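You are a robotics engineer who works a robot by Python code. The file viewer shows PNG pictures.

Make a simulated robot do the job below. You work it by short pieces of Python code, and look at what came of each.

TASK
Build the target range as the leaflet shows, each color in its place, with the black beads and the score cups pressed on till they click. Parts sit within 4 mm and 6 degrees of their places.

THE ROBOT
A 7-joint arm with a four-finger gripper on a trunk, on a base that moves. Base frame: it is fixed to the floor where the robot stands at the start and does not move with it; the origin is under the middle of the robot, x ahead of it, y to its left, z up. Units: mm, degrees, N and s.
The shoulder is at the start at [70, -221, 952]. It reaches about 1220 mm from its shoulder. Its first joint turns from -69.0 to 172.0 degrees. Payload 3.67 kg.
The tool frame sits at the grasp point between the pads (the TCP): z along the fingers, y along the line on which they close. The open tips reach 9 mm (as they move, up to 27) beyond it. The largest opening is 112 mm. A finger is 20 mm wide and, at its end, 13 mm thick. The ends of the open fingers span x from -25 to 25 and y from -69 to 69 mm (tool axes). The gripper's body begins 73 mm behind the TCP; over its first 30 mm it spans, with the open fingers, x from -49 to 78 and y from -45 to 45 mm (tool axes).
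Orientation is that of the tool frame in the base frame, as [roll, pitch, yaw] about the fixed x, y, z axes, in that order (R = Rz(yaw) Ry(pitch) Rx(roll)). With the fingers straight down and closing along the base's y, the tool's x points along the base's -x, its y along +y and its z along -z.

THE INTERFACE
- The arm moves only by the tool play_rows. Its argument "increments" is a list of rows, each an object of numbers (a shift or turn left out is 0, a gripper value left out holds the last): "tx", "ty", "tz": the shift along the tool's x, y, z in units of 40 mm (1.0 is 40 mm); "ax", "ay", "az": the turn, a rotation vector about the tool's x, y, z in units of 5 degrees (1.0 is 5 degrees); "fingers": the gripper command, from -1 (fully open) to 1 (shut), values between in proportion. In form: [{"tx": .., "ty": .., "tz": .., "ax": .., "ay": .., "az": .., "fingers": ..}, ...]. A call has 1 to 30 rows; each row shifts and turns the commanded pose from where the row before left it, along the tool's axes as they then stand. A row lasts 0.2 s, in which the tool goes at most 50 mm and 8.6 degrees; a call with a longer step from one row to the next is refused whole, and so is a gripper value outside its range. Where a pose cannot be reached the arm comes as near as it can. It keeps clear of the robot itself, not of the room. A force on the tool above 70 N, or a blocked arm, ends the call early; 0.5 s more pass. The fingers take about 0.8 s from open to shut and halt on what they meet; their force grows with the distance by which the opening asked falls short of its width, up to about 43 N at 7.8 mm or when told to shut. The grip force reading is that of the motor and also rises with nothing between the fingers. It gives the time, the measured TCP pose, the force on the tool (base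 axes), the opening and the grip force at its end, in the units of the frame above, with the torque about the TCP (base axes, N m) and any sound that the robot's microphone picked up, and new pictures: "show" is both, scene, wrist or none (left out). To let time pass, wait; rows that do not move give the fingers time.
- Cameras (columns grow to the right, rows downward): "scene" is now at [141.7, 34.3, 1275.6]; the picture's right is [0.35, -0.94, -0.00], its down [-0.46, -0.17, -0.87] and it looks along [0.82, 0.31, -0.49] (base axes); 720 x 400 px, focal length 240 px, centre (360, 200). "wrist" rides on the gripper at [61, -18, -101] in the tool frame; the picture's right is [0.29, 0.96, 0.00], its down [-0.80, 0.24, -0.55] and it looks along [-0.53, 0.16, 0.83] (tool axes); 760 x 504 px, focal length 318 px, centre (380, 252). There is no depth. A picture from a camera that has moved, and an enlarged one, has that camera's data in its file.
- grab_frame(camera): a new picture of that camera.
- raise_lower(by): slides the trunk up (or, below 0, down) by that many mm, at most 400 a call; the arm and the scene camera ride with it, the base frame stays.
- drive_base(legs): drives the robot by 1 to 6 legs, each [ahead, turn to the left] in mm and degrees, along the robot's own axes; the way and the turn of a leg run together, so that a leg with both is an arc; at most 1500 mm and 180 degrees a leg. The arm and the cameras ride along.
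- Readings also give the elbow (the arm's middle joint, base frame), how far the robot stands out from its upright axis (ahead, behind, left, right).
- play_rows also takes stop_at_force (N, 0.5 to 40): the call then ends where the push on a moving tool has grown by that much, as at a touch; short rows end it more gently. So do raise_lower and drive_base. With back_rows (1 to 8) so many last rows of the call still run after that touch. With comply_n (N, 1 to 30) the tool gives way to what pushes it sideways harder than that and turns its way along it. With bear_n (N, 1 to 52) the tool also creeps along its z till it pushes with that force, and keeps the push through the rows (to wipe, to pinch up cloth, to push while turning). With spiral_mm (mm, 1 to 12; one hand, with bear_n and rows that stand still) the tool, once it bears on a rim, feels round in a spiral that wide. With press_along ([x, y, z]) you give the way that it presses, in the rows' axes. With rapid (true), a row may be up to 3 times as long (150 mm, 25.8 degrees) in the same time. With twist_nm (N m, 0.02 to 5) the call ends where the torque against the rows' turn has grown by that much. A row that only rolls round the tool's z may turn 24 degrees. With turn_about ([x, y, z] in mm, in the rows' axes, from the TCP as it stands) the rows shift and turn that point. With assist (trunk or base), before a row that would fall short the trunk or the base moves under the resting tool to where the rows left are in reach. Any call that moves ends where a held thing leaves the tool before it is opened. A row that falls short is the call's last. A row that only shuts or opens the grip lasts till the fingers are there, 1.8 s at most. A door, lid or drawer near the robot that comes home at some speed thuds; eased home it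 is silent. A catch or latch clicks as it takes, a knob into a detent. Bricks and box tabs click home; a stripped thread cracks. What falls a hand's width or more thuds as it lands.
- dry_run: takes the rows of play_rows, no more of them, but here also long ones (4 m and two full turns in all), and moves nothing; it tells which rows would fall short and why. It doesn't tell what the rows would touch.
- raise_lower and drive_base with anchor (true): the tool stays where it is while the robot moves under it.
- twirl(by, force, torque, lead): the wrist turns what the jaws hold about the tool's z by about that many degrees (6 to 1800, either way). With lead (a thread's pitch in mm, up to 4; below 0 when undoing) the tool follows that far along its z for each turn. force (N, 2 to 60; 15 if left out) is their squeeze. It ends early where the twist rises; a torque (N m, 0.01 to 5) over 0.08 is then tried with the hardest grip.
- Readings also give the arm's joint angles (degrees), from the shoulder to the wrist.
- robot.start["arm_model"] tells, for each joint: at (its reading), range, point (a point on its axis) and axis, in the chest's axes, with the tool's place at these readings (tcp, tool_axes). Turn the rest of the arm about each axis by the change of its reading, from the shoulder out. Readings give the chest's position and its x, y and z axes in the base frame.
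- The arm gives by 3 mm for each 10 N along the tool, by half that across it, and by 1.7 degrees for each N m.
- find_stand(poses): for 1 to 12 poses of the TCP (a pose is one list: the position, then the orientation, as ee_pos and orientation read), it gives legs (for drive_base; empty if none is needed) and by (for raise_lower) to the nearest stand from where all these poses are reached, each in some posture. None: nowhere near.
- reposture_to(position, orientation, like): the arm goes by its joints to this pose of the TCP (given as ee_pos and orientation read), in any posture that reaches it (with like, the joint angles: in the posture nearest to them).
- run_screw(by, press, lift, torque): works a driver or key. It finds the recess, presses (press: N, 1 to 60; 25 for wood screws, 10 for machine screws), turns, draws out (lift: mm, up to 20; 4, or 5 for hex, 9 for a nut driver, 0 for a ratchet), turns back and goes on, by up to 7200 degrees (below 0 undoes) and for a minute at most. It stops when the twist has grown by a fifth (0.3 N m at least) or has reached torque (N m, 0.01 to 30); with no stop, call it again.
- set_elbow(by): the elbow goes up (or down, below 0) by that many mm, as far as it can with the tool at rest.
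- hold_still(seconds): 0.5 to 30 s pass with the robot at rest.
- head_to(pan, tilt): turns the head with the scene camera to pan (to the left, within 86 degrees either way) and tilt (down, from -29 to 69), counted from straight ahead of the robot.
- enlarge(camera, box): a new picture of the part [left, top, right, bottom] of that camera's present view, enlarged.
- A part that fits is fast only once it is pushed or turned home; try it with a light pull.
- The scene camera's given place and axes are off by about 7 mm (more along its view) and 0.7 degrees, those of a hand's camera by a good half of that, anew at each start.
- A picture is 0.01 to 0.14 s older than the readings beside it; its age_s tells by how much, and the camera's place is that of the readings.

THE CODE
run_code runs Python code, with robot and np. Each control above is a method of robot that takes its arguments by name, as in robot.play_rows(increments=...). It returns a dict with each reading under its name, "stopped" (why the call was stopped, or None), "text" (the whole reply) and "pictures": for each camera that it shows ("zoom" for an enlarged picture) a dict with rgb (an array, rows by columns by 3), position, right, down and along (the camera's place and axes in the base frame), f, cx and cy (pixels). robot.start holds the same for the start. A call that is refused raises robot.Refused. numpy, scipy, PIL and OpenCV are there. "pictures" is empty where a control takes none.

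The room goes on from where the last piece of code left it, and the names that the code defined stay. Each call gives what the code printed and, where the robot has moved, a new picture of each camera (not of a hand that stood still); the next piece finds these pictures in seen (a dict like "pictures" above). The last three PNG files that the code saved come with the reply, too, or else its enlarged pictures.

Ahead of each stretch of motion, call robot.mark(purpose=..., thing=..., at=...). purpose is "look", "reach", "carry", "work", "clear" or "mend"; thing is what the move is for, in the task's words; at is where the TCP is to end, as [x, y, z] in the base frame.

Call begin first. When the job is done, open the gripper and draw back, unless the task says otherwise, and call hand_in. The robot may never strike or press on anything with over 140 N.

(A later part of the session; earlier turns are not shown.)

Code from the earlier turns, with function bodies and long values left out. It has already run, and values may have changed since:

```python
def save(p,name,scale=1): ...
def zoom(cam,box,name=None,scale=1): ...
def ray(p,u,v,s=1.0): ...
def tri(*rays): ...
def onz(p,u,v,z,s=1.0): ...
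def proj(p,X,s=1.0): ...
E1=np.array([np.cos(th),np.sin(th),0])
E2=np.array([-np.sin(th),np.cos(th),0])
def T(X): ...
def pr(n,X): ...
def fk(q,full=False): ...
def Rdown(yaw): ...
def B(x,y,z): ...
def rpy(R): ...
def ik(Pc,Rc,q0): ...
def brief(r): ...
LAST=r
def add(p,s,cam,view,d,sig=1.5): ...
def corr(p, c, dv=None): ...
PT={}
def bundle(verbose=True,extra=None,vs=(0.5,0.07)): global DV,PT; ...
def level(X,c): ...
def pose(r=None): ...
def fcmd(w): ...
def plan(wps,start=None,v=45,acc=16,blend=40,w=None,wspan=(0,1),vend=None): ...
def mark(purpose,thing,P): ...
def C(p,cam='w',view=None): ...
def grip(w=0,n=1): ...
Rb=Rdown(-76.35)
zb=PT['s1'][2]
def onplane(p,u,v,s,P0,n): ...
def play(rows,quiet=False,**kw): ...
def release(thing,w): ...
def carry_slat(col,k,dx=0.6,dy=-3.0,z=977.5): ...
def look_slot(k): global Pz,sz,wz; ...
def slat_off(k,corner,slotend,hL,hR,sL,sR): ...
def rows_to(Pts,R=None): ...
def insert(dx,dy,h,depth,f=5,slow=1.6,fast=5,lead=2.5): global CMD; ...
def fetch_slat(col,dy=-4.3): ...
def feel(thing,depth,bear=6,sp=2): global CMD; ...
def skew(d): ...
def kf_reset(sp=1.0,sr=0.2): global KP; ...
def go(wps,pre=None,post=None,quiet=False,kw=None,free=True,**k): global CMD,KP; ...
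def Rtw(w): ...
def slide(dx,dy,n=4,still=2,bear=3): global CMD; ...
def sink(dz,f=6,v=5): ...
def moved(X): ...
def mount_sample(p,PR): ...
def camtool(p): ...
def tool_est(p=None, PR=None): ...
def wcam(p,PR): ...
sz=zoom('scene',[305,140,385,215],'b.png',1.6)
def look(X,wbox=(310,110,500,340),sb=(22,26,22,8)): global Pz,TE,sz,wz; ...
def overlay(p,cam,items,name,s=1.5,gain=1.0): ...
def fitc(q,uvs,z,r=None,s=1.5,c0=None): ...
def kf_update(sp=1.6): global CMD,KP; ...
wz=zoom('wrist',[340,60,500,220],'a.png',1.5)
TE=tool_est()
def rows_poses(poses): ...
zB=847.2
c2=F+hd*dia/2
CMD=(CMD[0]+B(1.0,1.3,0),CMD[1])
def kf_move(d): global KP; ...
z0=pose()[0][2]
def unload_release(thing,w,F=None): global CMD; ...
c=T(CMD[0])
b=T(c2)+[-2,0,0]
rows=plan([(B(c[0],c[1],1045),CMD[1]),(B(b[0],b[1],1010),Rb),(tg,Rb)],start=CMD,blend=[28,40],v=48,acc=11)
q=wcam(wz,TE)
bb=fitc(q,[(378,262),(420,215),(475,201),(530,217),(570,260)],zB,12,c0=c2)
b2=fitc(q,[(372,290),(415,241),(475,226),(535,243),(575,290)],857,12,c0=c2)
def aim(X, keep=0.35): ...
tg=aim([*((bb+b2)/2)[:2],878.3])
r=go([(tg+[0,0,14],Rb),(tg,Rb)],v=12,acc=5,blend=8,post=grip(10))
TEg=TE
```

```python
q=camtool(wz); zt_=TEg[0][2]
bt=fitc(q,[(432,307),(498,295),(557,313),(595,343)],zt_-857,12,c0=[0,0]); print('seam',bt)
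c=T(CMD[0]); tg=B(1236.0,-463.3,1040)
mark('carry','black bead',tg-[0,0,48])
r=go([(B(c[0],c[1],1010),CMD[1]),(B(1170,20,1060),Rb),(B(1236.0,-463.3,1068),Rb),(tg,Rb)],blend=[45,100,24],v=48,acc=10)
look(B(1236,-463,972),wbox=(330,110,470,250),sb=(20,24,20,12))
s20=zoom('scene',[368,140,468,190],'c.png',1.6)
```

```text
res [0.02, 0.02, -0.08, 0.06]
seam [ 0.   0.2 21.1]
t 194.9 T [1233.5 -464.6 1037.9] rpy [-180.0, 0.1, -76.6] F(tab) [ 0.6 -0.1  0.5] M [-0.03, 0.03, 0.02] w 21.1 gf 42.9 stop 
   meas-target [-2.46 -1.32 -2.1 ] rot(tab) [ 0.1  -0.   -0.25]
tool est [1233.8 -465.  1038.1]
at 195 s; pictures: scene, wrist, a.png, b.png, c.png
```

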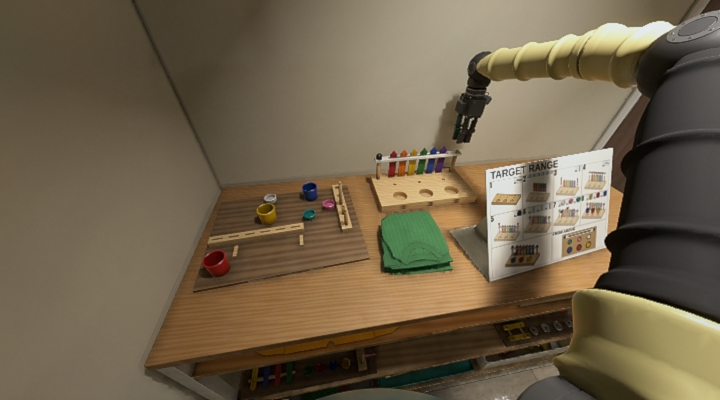

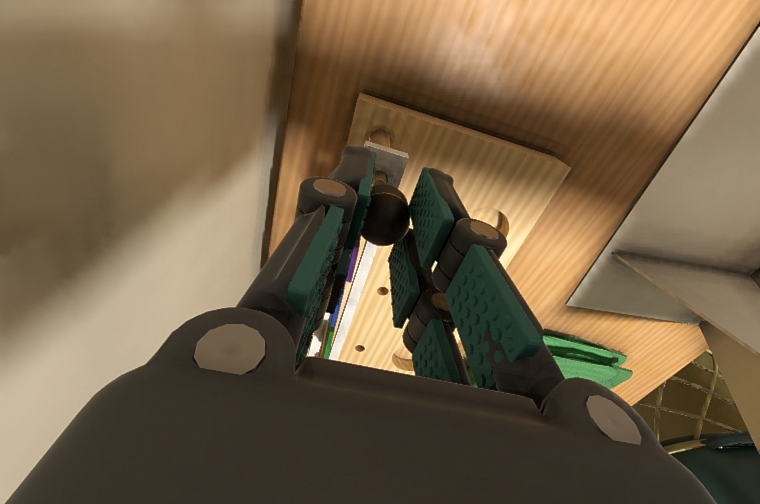

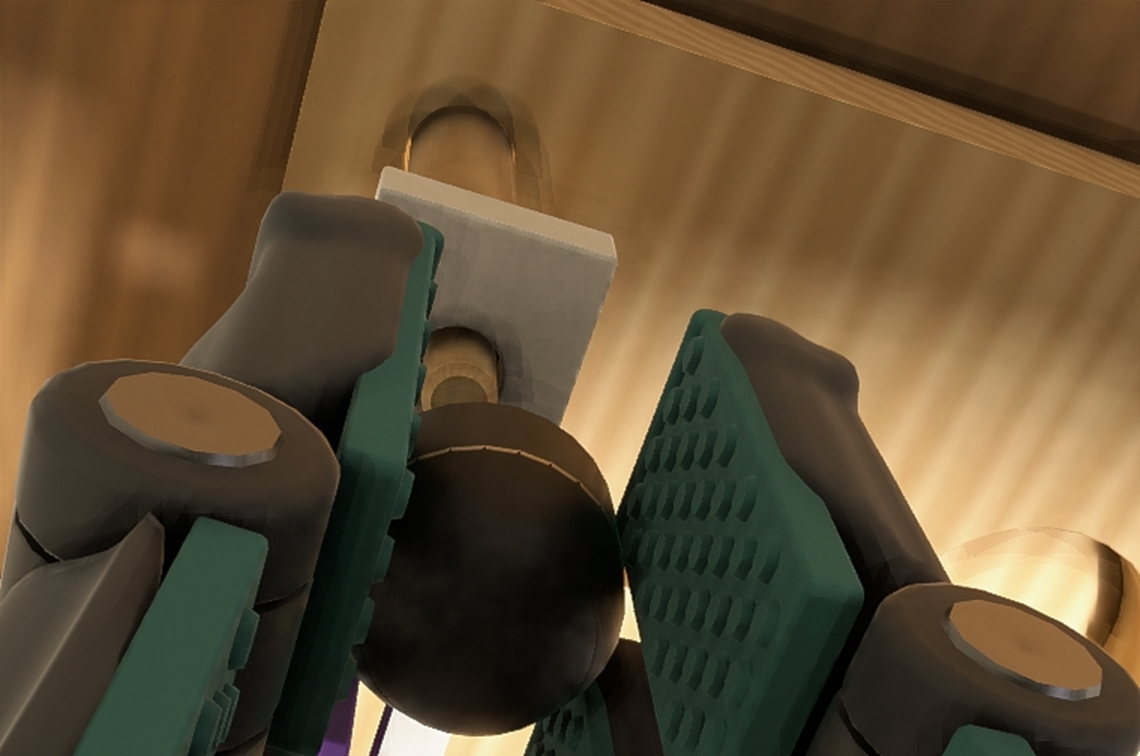

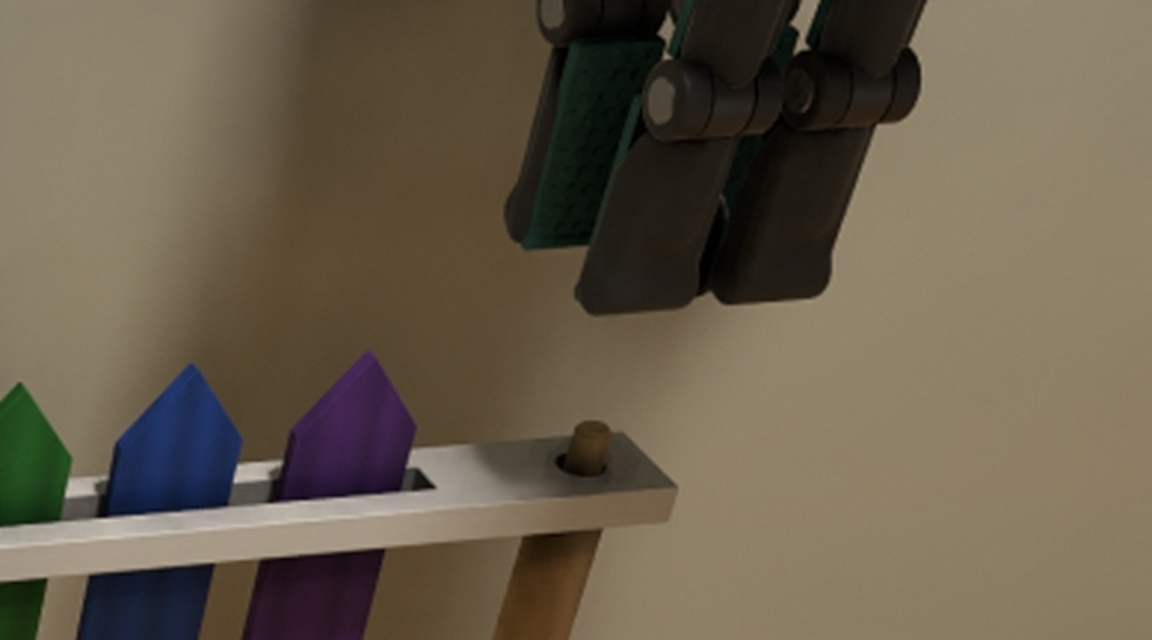

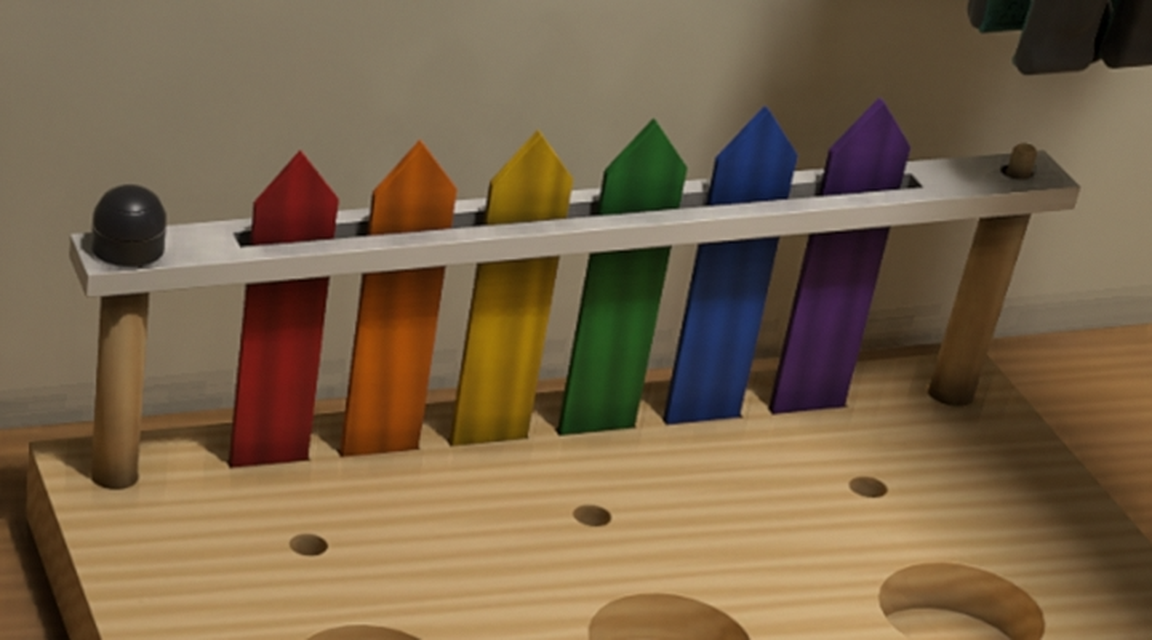

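```python
q=wcam(wz,TE); tn=onz(q,459,404,971.8,1.5); pr('tenon',tn); pr('foot',onz(q,461,157,zb,1.5))
qs=C(sz,'s'); pr('head',onplane(qs,592,429,1.6,tn,E1))
print('CMD',T(CMD[0]))
want=tn-TE[1]@np.array([bt[0],bt[1],0]); a=aim(want); D=T(a-CMD[0]); print(D)
mark('work','black bead',[want[0],want[1],992])
def approach(dx,dy,h,depth,f=6,lead=3.0,slow=1.5,fast=2.5):
    global CMD
    P0=CMD[0]; D=E1*dx+E2*dy; Pts=[]
    n1=max(2,int(np.ceil((h-lead)/5)))
    for i in range(n1): Pts.append(P0+D*min(1,(i+1)/max(1.5,n1*0.5))-np.array([0,0,(h-lead)*(i+1)/n1]))
    z=h-lead
    while z<h+2.5: z+=slow; Pts.append(P0+D-np.array([0,0,z]))
    while z<h+depth+3: z+=fast; Pts.append(P0+D-np.array([0,0,z]))
    r=play(rows_to(Pts),stop_at_force=f); E=Pts[-1].copy()
    if r['stopped']: E[2]=pose()[0][2]; KP[2,2]+=2
    CMD=(E,CMD[1]); return r
h=CMD[0][2]-(971.8+30.9)-0.7
r=approach(D[0],D[1],h,10)
look(B(1236,-463,972),wbox=(330,110,470,250),sb=(20,24,20,12)); print('bead bottom',TE[0][2]-30.9)
```

```text
tenon                  [1309.5 -149.4  971.8]  table: [1234.5 -461.7  971.8]
foot                   [1309.7 -149.1  873.3]  table: [1234.7 -461.6  873.3]
head                   [1309.6 -149.4  972.6]  table: [1234.5 -461.8  972.6]
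CMD [1235.3 -463.6 1039.3]
[ -0.1   2.4 -67. ]
t 198.3 T [1235.4 -459.   992. ] rpy [-180.0, 0.0, -76.6] F(tab) [ 0.1 -0.2  4.1] M [-0.07, 0.08, 0.02] w 21.1 gf 42.9 stop 
   heard : snap
tool est [1235.1 -459.1  992.3]
bead bottom 961.4364756341939
at 198 s; pictures: scene, wrist, a.png, b.png
```

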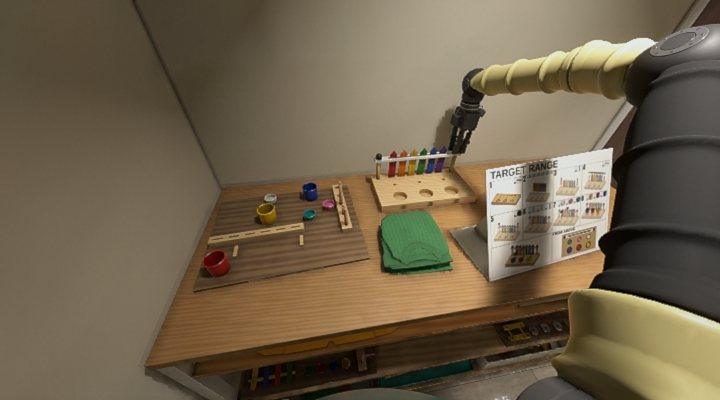

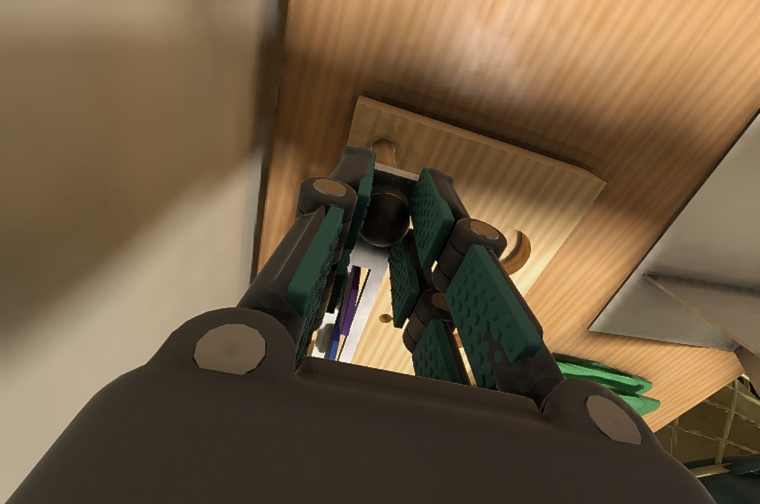

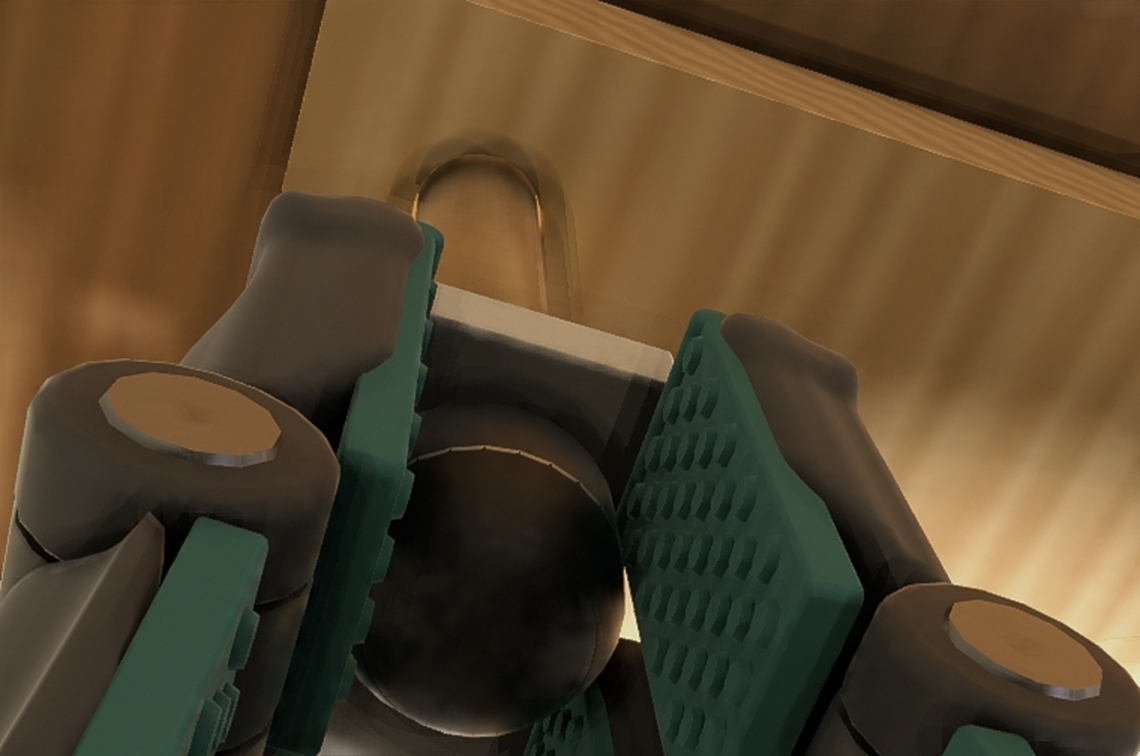

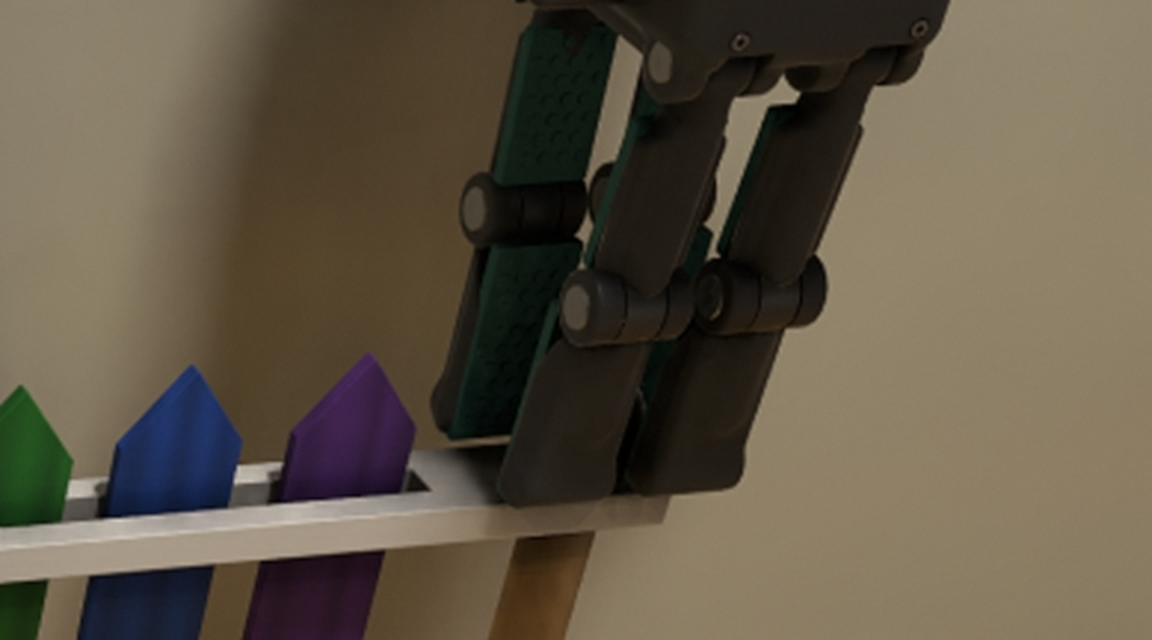

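```python
mark('clear','black bead',pose()[0])
t=CMD[1].T@B(0,-2.0,1.2)/40
r=play([dict(tx=float(t[0]),ty=float(t[1]),tz=float(t[2])),dict(),dict(fingers=fcmd(40))]); CMD=(CMD[0]+B(0,-2.0,1.2),CMD[1])
Rf=Rdown(-166.35)
STK={'medium':B(1017.9,7.1,932.4),'short':B(1068.0,8.7,908.5),'tall':B(1117.6,11.2,962.5)}
c=T(CMD[0]); s=T(STK['medium']); tg=B(s[0]-15,s[1],968)
mark('reach','medium stalk',B(s[0]-15,s[1],922))
wps=[(B(c[0],c[1],1052),CMD[1]),(B(s[0]-15,s[1],1030),Rf),(tg,Rf)]
rows=plan(wps,start=CMD,blend=[30,40],v=48,acc=11); print(robot.dry_run(increments=rows)['text'])
r=go(wps,blend=[30,40],v=48,acc=11,w=(40,30),wspan=(0.3,0.8))
look(STK['medium'],wbox=(300,120,480,300),sb=(22,26,22,18)); s21=zoom('scene',[368,140,468,190],'c.png',1.6)
```

```text
t 199.3 T [1235.3 -461.3  991.5] rpy [179.8, 0.0, -76.5] F(tab) [0.4 0.3 0.2] M [0.0, -0.01, -0.03] w 40.1 gf 0.0 stop 
   mean force : [-0.2, 0.02, 0.51]
every row is in reach
t 204.1 T [1003.4    6.7  966.6] rpy [-180.0, 0.0, -166.1] F(tab) [-0.5 -0.4  0.8] M [0.01, 0.02, 0.01] w 30.2 gf 0.1 stop 
   meas-target [ 0.54 -0.35 -1.4 ] rot(tab) [-0.    0.    0.25]
tool est [1002.7    6.   967. ]
at 204 s; pictures: scene, wrist, a.png, b.png, c.png
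```

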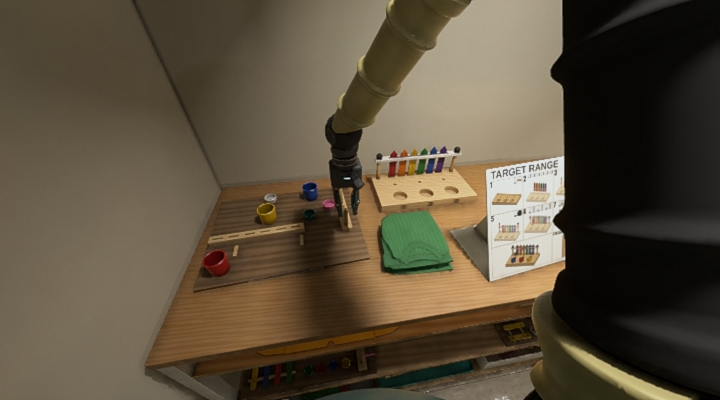

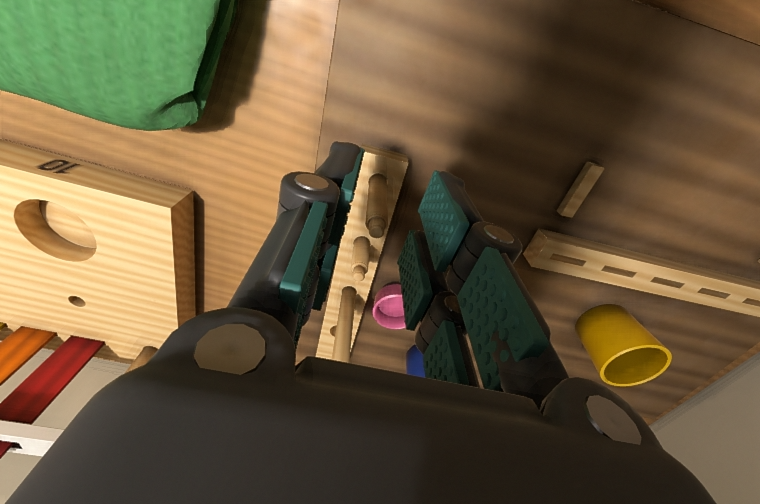

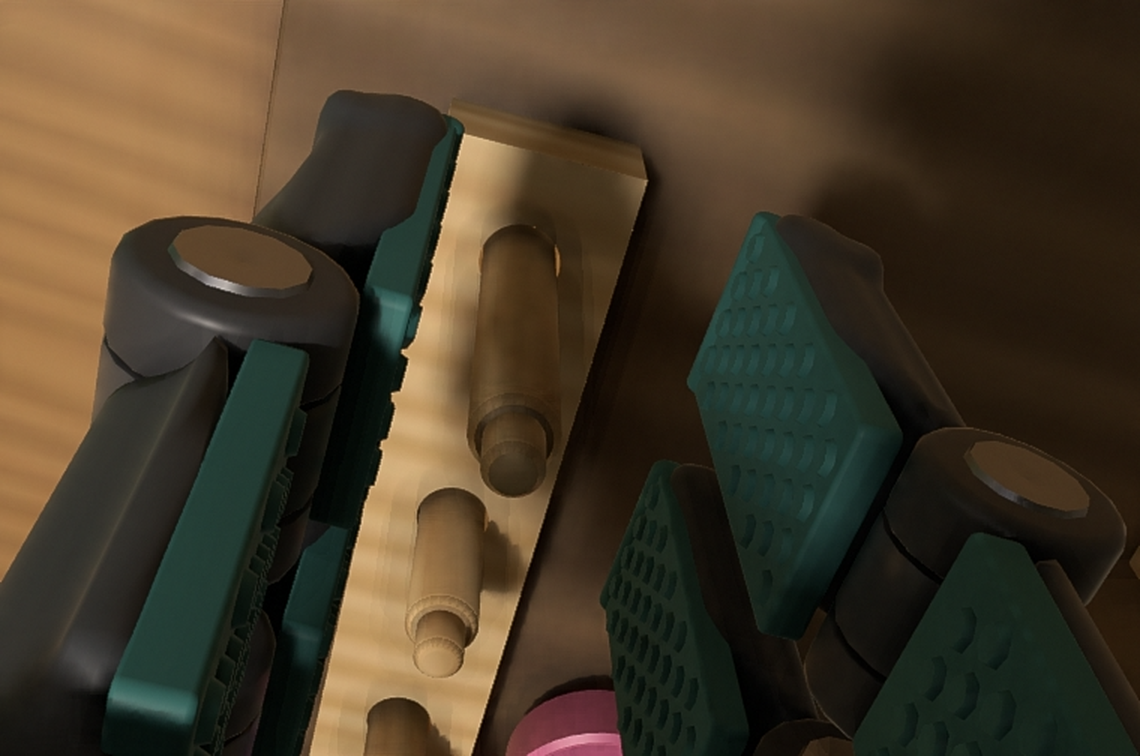

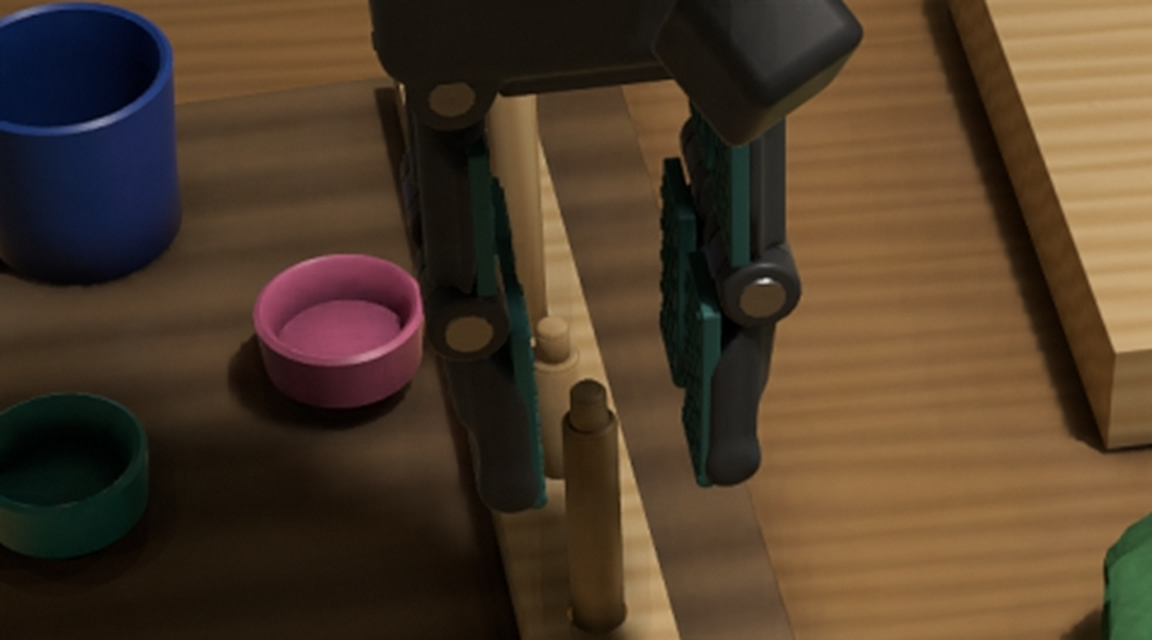

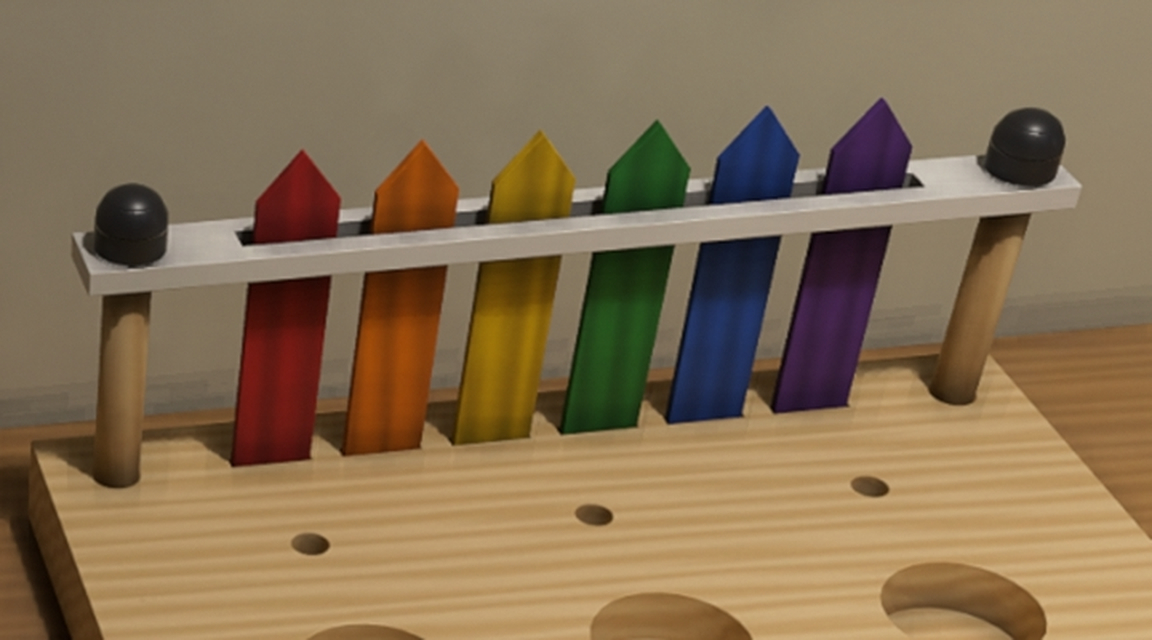

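```python
print(LAST['elbow'],T(LAST['elbow']),LAST['joint angles'])
q=wcam(wz,TE); a1=onz(q,513,471,932.0,1.5); a2=onz(q,514,433,923,1.5); a3=onz(q,519,260,866.7,1.5)
pr('tip',a1); pr('sh',a2); pr('foot',a3); pr('short tip',onz(q,438,659,908,1.5)); pr('short foot',onz(q,453,515,866.7,1.5))
X=(a1+a2+a3)/3+Rf[:,0]*15; tg=aim([X[0],X[1],922]); print(T(tg))
r=go([(tg+[0,0,20],Rf),(tg,Rf)],v=18,acc=7,blend=10,post=grip(4))
look(STK['medium'],wbox=(310,150,470,330),sb=(22,22,22,22)); TEg=TE
```

```text
[746.2, 21.7, 1550.4] [ 729.3 -159.5 1550.4] [149.7, 7.6, 13.6, 116.4, -22.5, -37.2, 33.9]
tip                    [986.3 253.7 932. ]  table: [1018.4    7.6  932. ]
sh                     [986.1 253.6 923. ]  table: [1018.1    7.5  923. ]
foot                   [985.4 253.4 866.7]  table: [1017.4    7.5  866.7]
short tip              [1033.7  267.6  908. ]  table: [1067.7    9.6  908. ]
short foot             [1033.2  267.6  866.7]  table: [1067.3    9.7  866.7]
[1003.1    8.   922.2]
t 206.2 T [1002.8    9.3  922.8] rpy [-180.0, 0.0, -166.3] F(tab) [-1.4 -0.6 -0.4] M [0.0, -0.02, 0.01] w 11.7 gf 30.6 stop 
   meas-target [-0.27  1.28  0.57] rot(tab) [-0.    0.    0.05]
tool est [1002.8    9.4  922.8]
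at 206 s; pictures: scene, wrist, a.png, b.png
```

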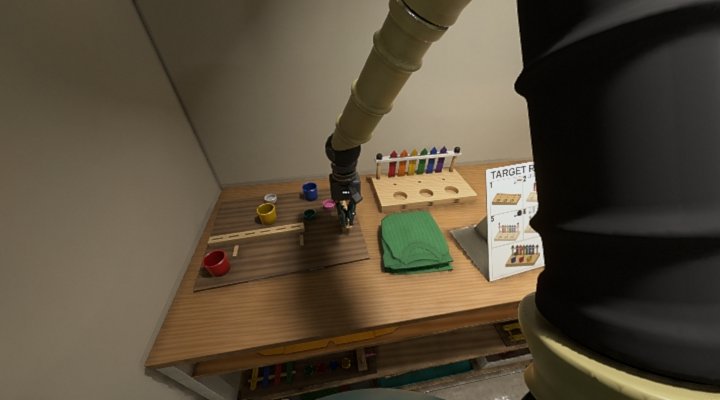

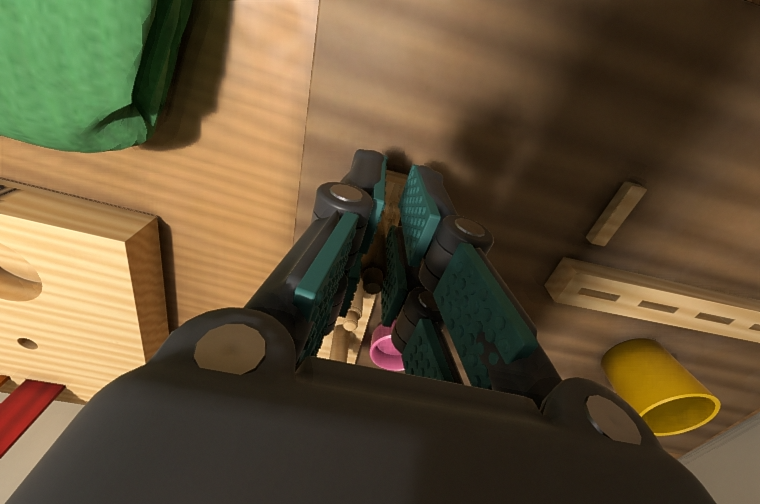

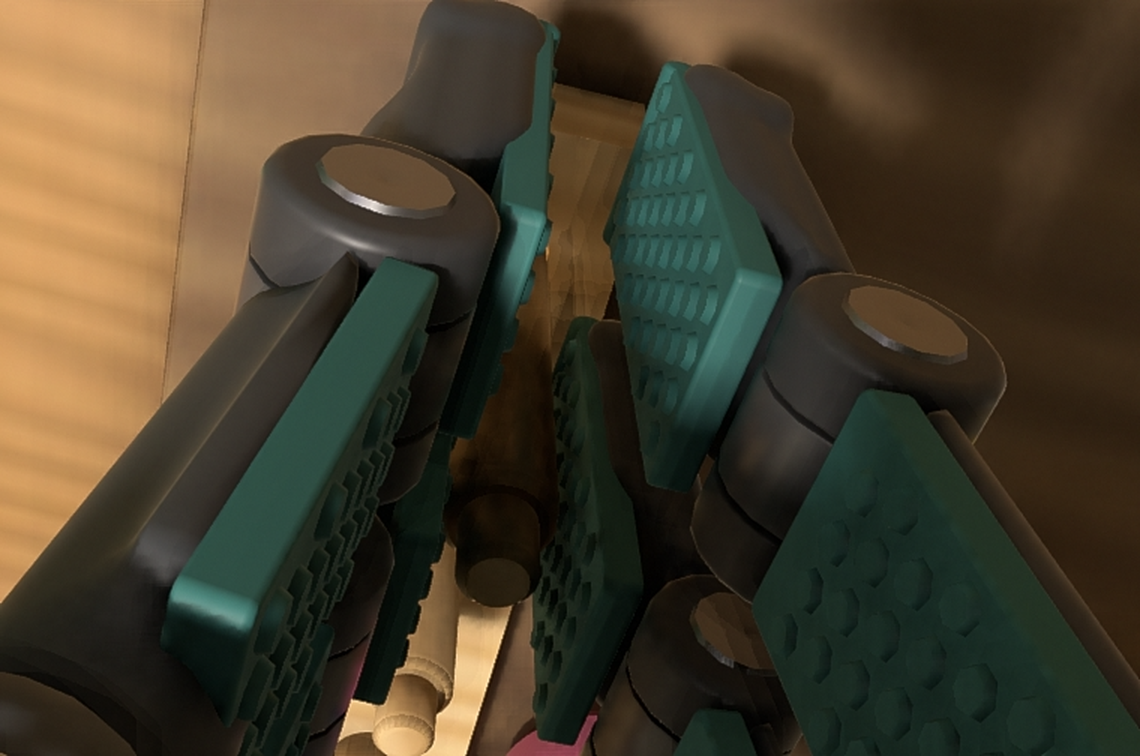

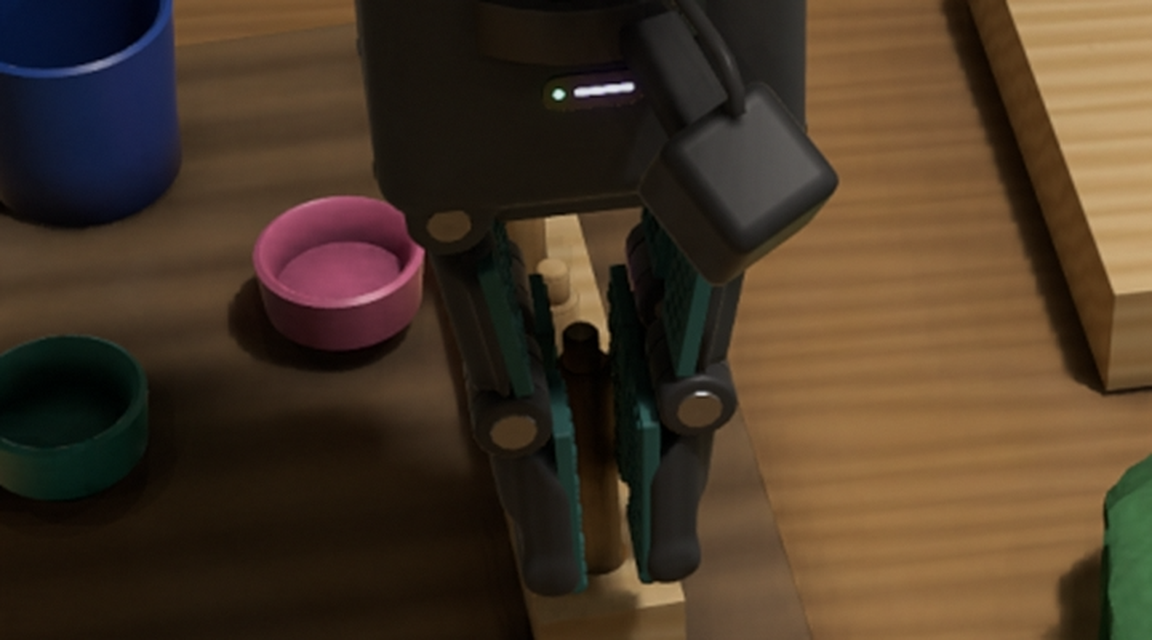

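```python
q=camtool(wz); zg=TEg[0][2]; st_t=onz(q,498,581,zg-932,1.5); print('tip in tool',st_t)
def carry_stalk(name,hole,ztravel):
    global L_st
    L_st=zg-848; c=T(CMD[0]); h=T(PT[hole]-Rf@np.array([st_t[0],st_t[1],0])); tg=B(h[0],h[1],zb+L_st+8)
    mark('carry',name,tg-[0,0,28])
    r=go([(B(c[0],c[1],ztravel),CMD[1]),(B(h[0],h[1],ztravel),Rf),(tg,Rf)],blend=[38,30],v=46,acc=10)
    look(PT[hole],wbox=(300,40,520,260),sb=(22,26,22,10))
carry_stalk('medium stalk','st3',1000)
```

```text
tip in tool [-15.4   0.7  -9.2]
t 210.2 T [1171.4 -407.3  955.3] rpy [-180.0, 0.0, -166.2] F(tab) [ 0.  -1.1  0.4] M [0.0, 0.03, 0.0] w 11.7 gf 30.4 stop 
   meas-target [-0.29  0.3  -0.8 ] rot(tab) [-0.    0.    0.15]
tool est [1170.9 -407.2  956. ]
at 210 s; pictures: scene, wrist, a.png, b.png
```

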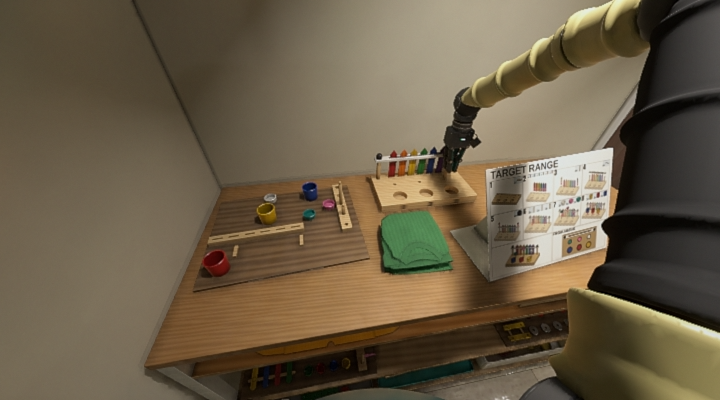

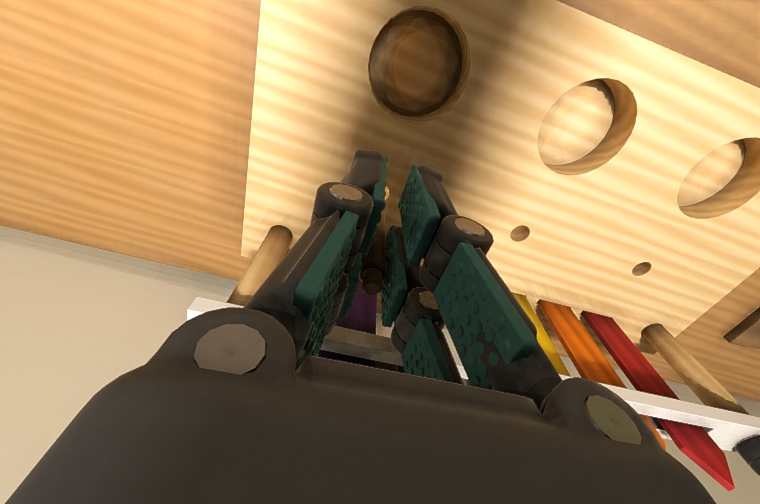

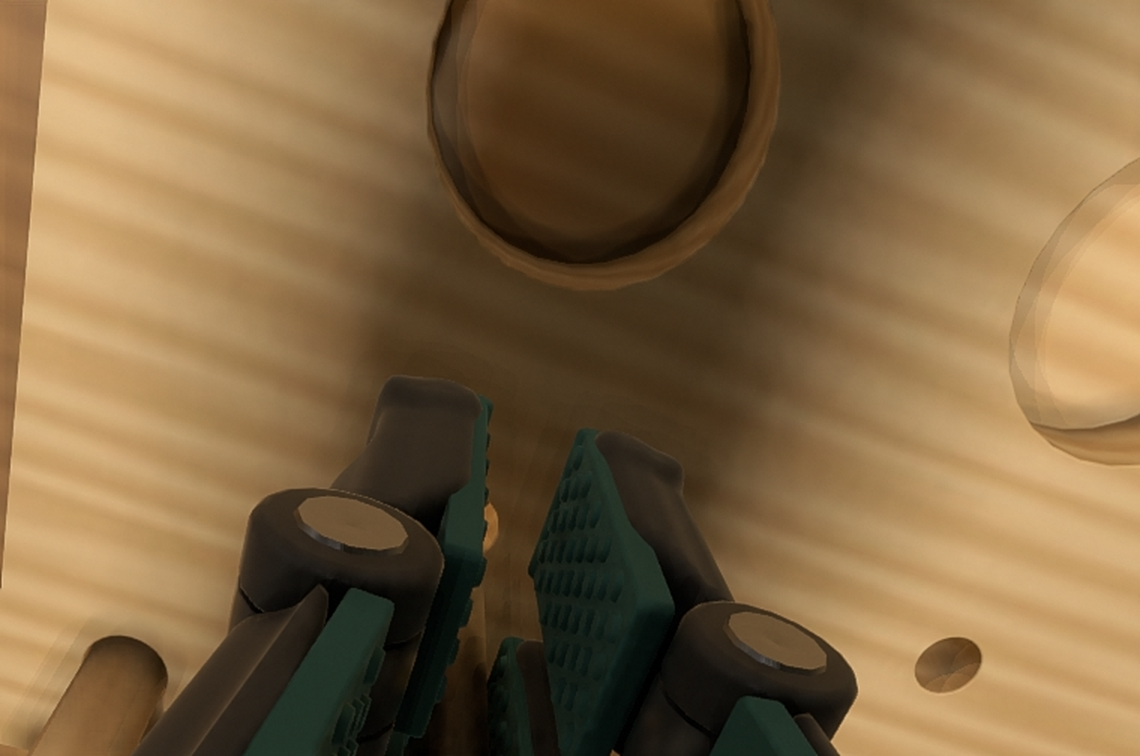

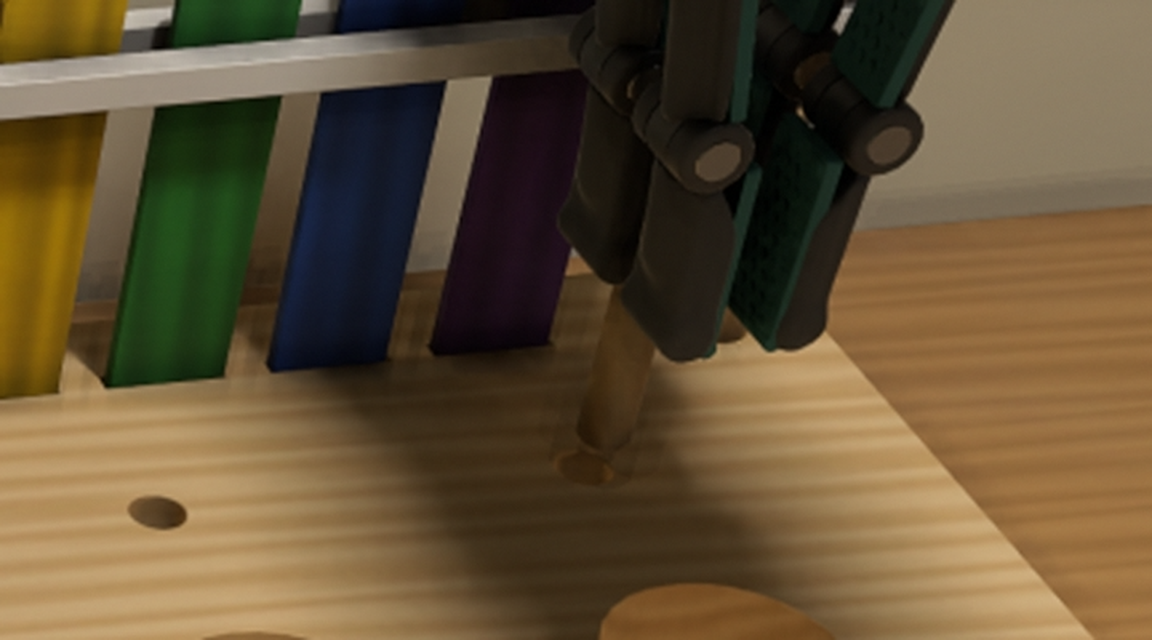

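```python
q=wcam(wz,TE); cc=fitc(q,[(428,95),(445,185),(500,258),(585,291),(680,255),(750,190),(780,90)],zb); print('c3',T(cc-PT['c3'])); s2=onz(q,948,665,zb,1.5); print('st2',T(s2-PT['st2']))
hole=PT['st3']+((cc-PT['c3'])+(s2-PT['st2']))/2; pr('hole',hole); pr('edge',onz(q,498,525,zb,1.5))
bot=TE[0]+TE[1]@np.array([st_t[0],st_t[1],L_st]); pr('bottom',bot); print('offset',T(bot-hole))
qs=C(sz,'s'); Hh=onz(qs,585,468,zb,1.6); pr('hole head',Hh); X=onz(qs,604,435,bot[2]+0.7,1.6); print('head offset',T(X-Hh)); print('on x',T(onplane(qs,604,435,1.6,Hh+E1*T(bot-hole)[0],E1)-Hh), T(onplane(qs,628,340,1.6,Hh+E1*T(bot-hole)[0],E1)-Hh))
print('CMD',T(CMD[0]))
```

```text
r 26.04 res [-0.12, -0.07, 0.12, 0.51, -0.85, 0.3, 0.11]
c3 [-0.7  1.7 -0. ]
st2 [-1.2  1.5 -0. ]
hole                   [1248.9 -106.4  873.3]  table: [1186.1 -405.4  873.3]
edge                   [1245.1 -100.7  873.3]  table: [1183.8 -398.9  873.3]
bottom                 [1249.4 -107.6  881.2]  table: [1186.3 -406.7  881.2]
offset [ 0.2 -1.3  7.9]
hole head              [1249.8 -108.   873.3]  table: [1186.6 -407.2  873.3]
head offset [ 0.1 -2.5  8.6]
on x [ 0.2 -2.5  8.5] [ 0.2 -1.9 33.8]
CMD [1171.6 -407.5  955.9]
at 210 s; pictures: none, as the robot has not moved
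```

```python
def put(off,h,depth=20,f=7,**k):
    a=aim(TE[0]-B(off[0],off[1],0)); D=T(a-CMD[0]); print('cmd shift',D[:2])
    z0=TE[0][2]; r=approach(D[0],D[1],h+(CMD[0][2]-TE[0][2])*0.65,depth,f=f,lead=2.2,fast=k.get('fast',5)); d=z0-pose()[0][2]-h; print('depth',round(d,1)); return d
d=put((0.1,-2.1),7.9)
look(PT['st3'],wbox=(300,40,520,260),sb=(22,26,22,10))
```

```text
cmd shift [-0.6  2.3]
t 212.9 T [1170.1 -404.4  928.1] rpy [-180.0, 0.1, -166.1] F(tab) [-0.2  0.5  1.8] M [0.02, -0.1, 0.03] w 11.7 gf 30.6 stop stopped in row 10: the force on the tool changed by as much as was asked; the commanded pose now lies on the row's line, as far along as the tool got
depth 20.0
tool est [1170.4 -405.1  928.2]
at 213 s; pictures: scene, wrist, a.png, b.png
```

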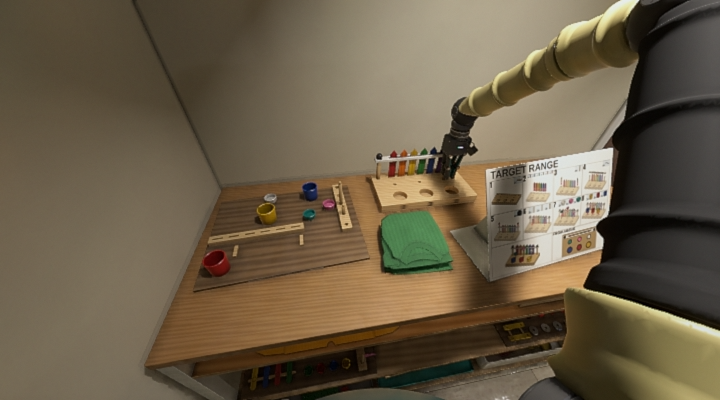

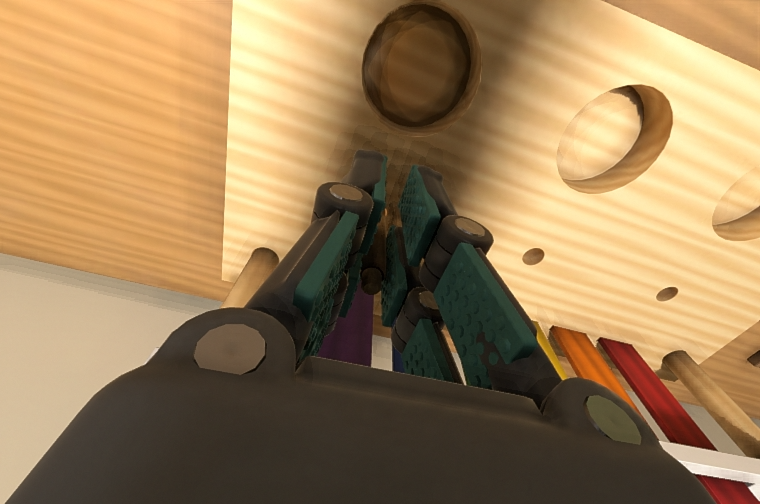

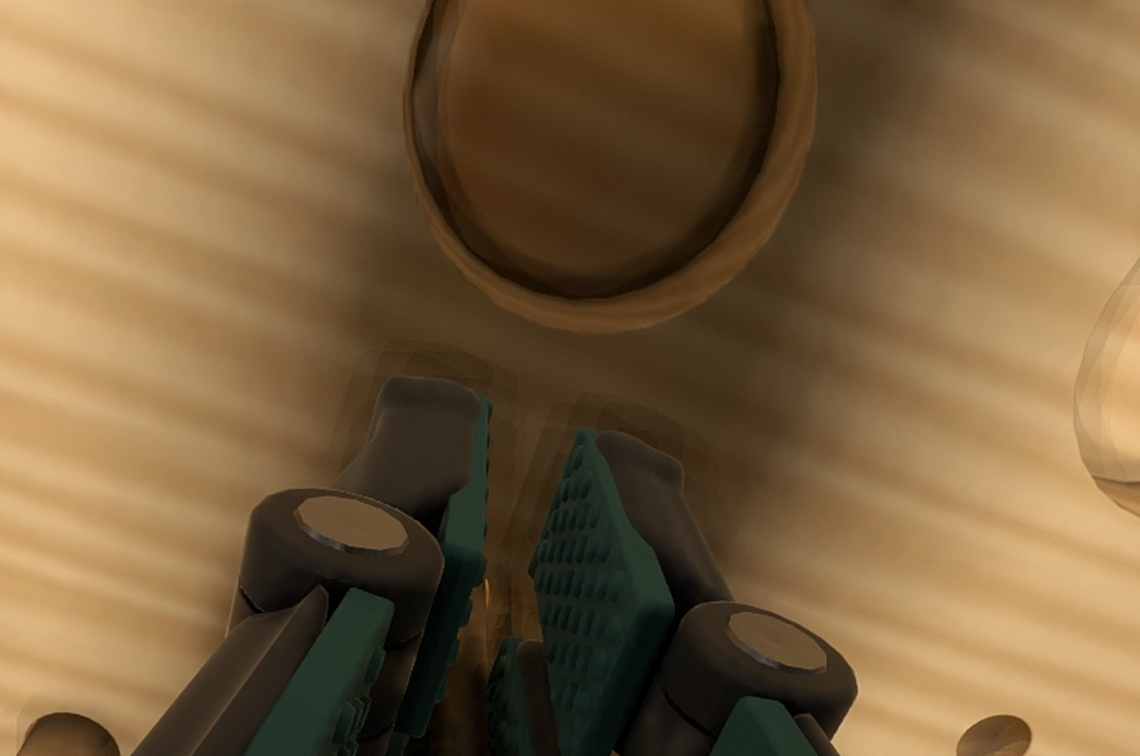

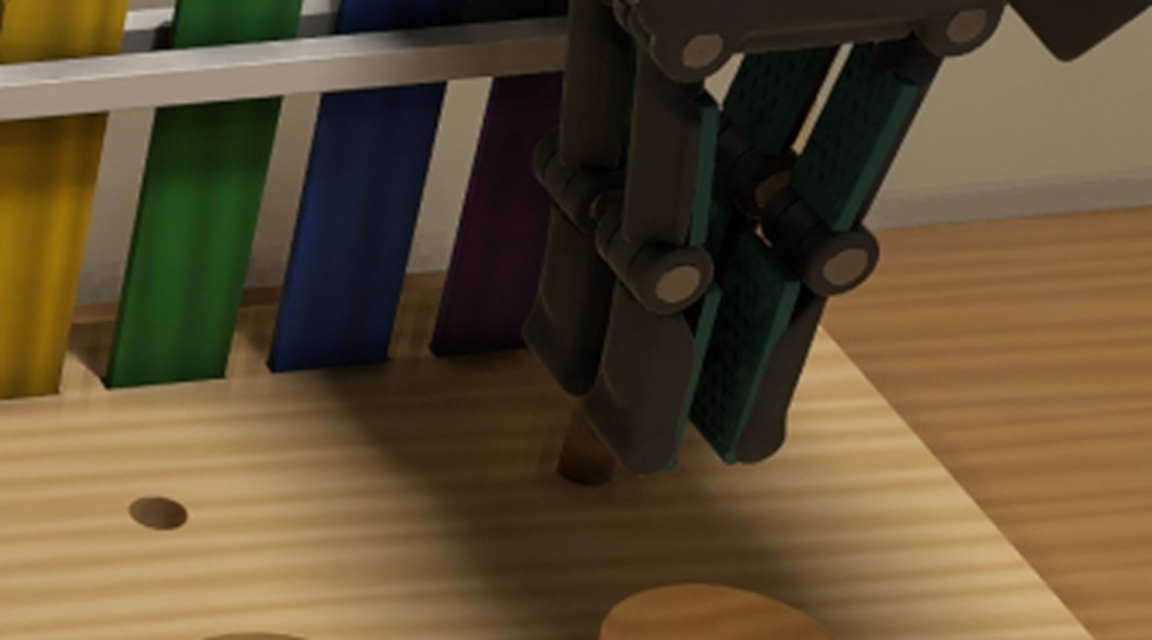

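```python
def to_stalk(name,prev,zhover,ztravel,zgrip):
    release(prev,30)
    c=T(CMD[0]); s=T(STK[name]); tg=B(s[0]-15,s[1],zhover)
    mark('reach',name+' stalk',B(s[0]-15,s[1],zgrip))
    r=go([(B(c[0],c[1],ztravel),CMD[1]),(B(s[0]-15,s[1],ztravel),Rf),(tg,Rf)],blend=[28,28],v=48,acc=11)
    look(STK[name],wbox=(300,120,480,300),sb=(22,26,22,18))
STK['short']=B(1067.8,9.2,908.3)
to_stalk('short','medium stalk',942,995,905)
```

```text
t 213.5 T [1169.6 -406.6  927.1] rpy [-180.0, 0.1, -166.1] F(tab) [-0.1 -0.3 -0.2] M [0.0, 0.02, 0.0] w 29.6 gf 0.0 stop 
   mean force : [0.04, 0.49, 0.9]
t 217.1 T [1053.7    9.5  944.6] rpy [-180.0, 0.0, -166.1] F(tab) [-0.4 -0.4  0.1] M [-0.03, 0.03, -0.01] w 29.6 gf 0.0 stop 
   meas-target [0.89 0.27 2.6 ] rot(tab) [-0.    0.    0.25]
tool est [1053.5    9.   944.1]
at 217 s; pictures: scene, wrist, a.png, b.png
```

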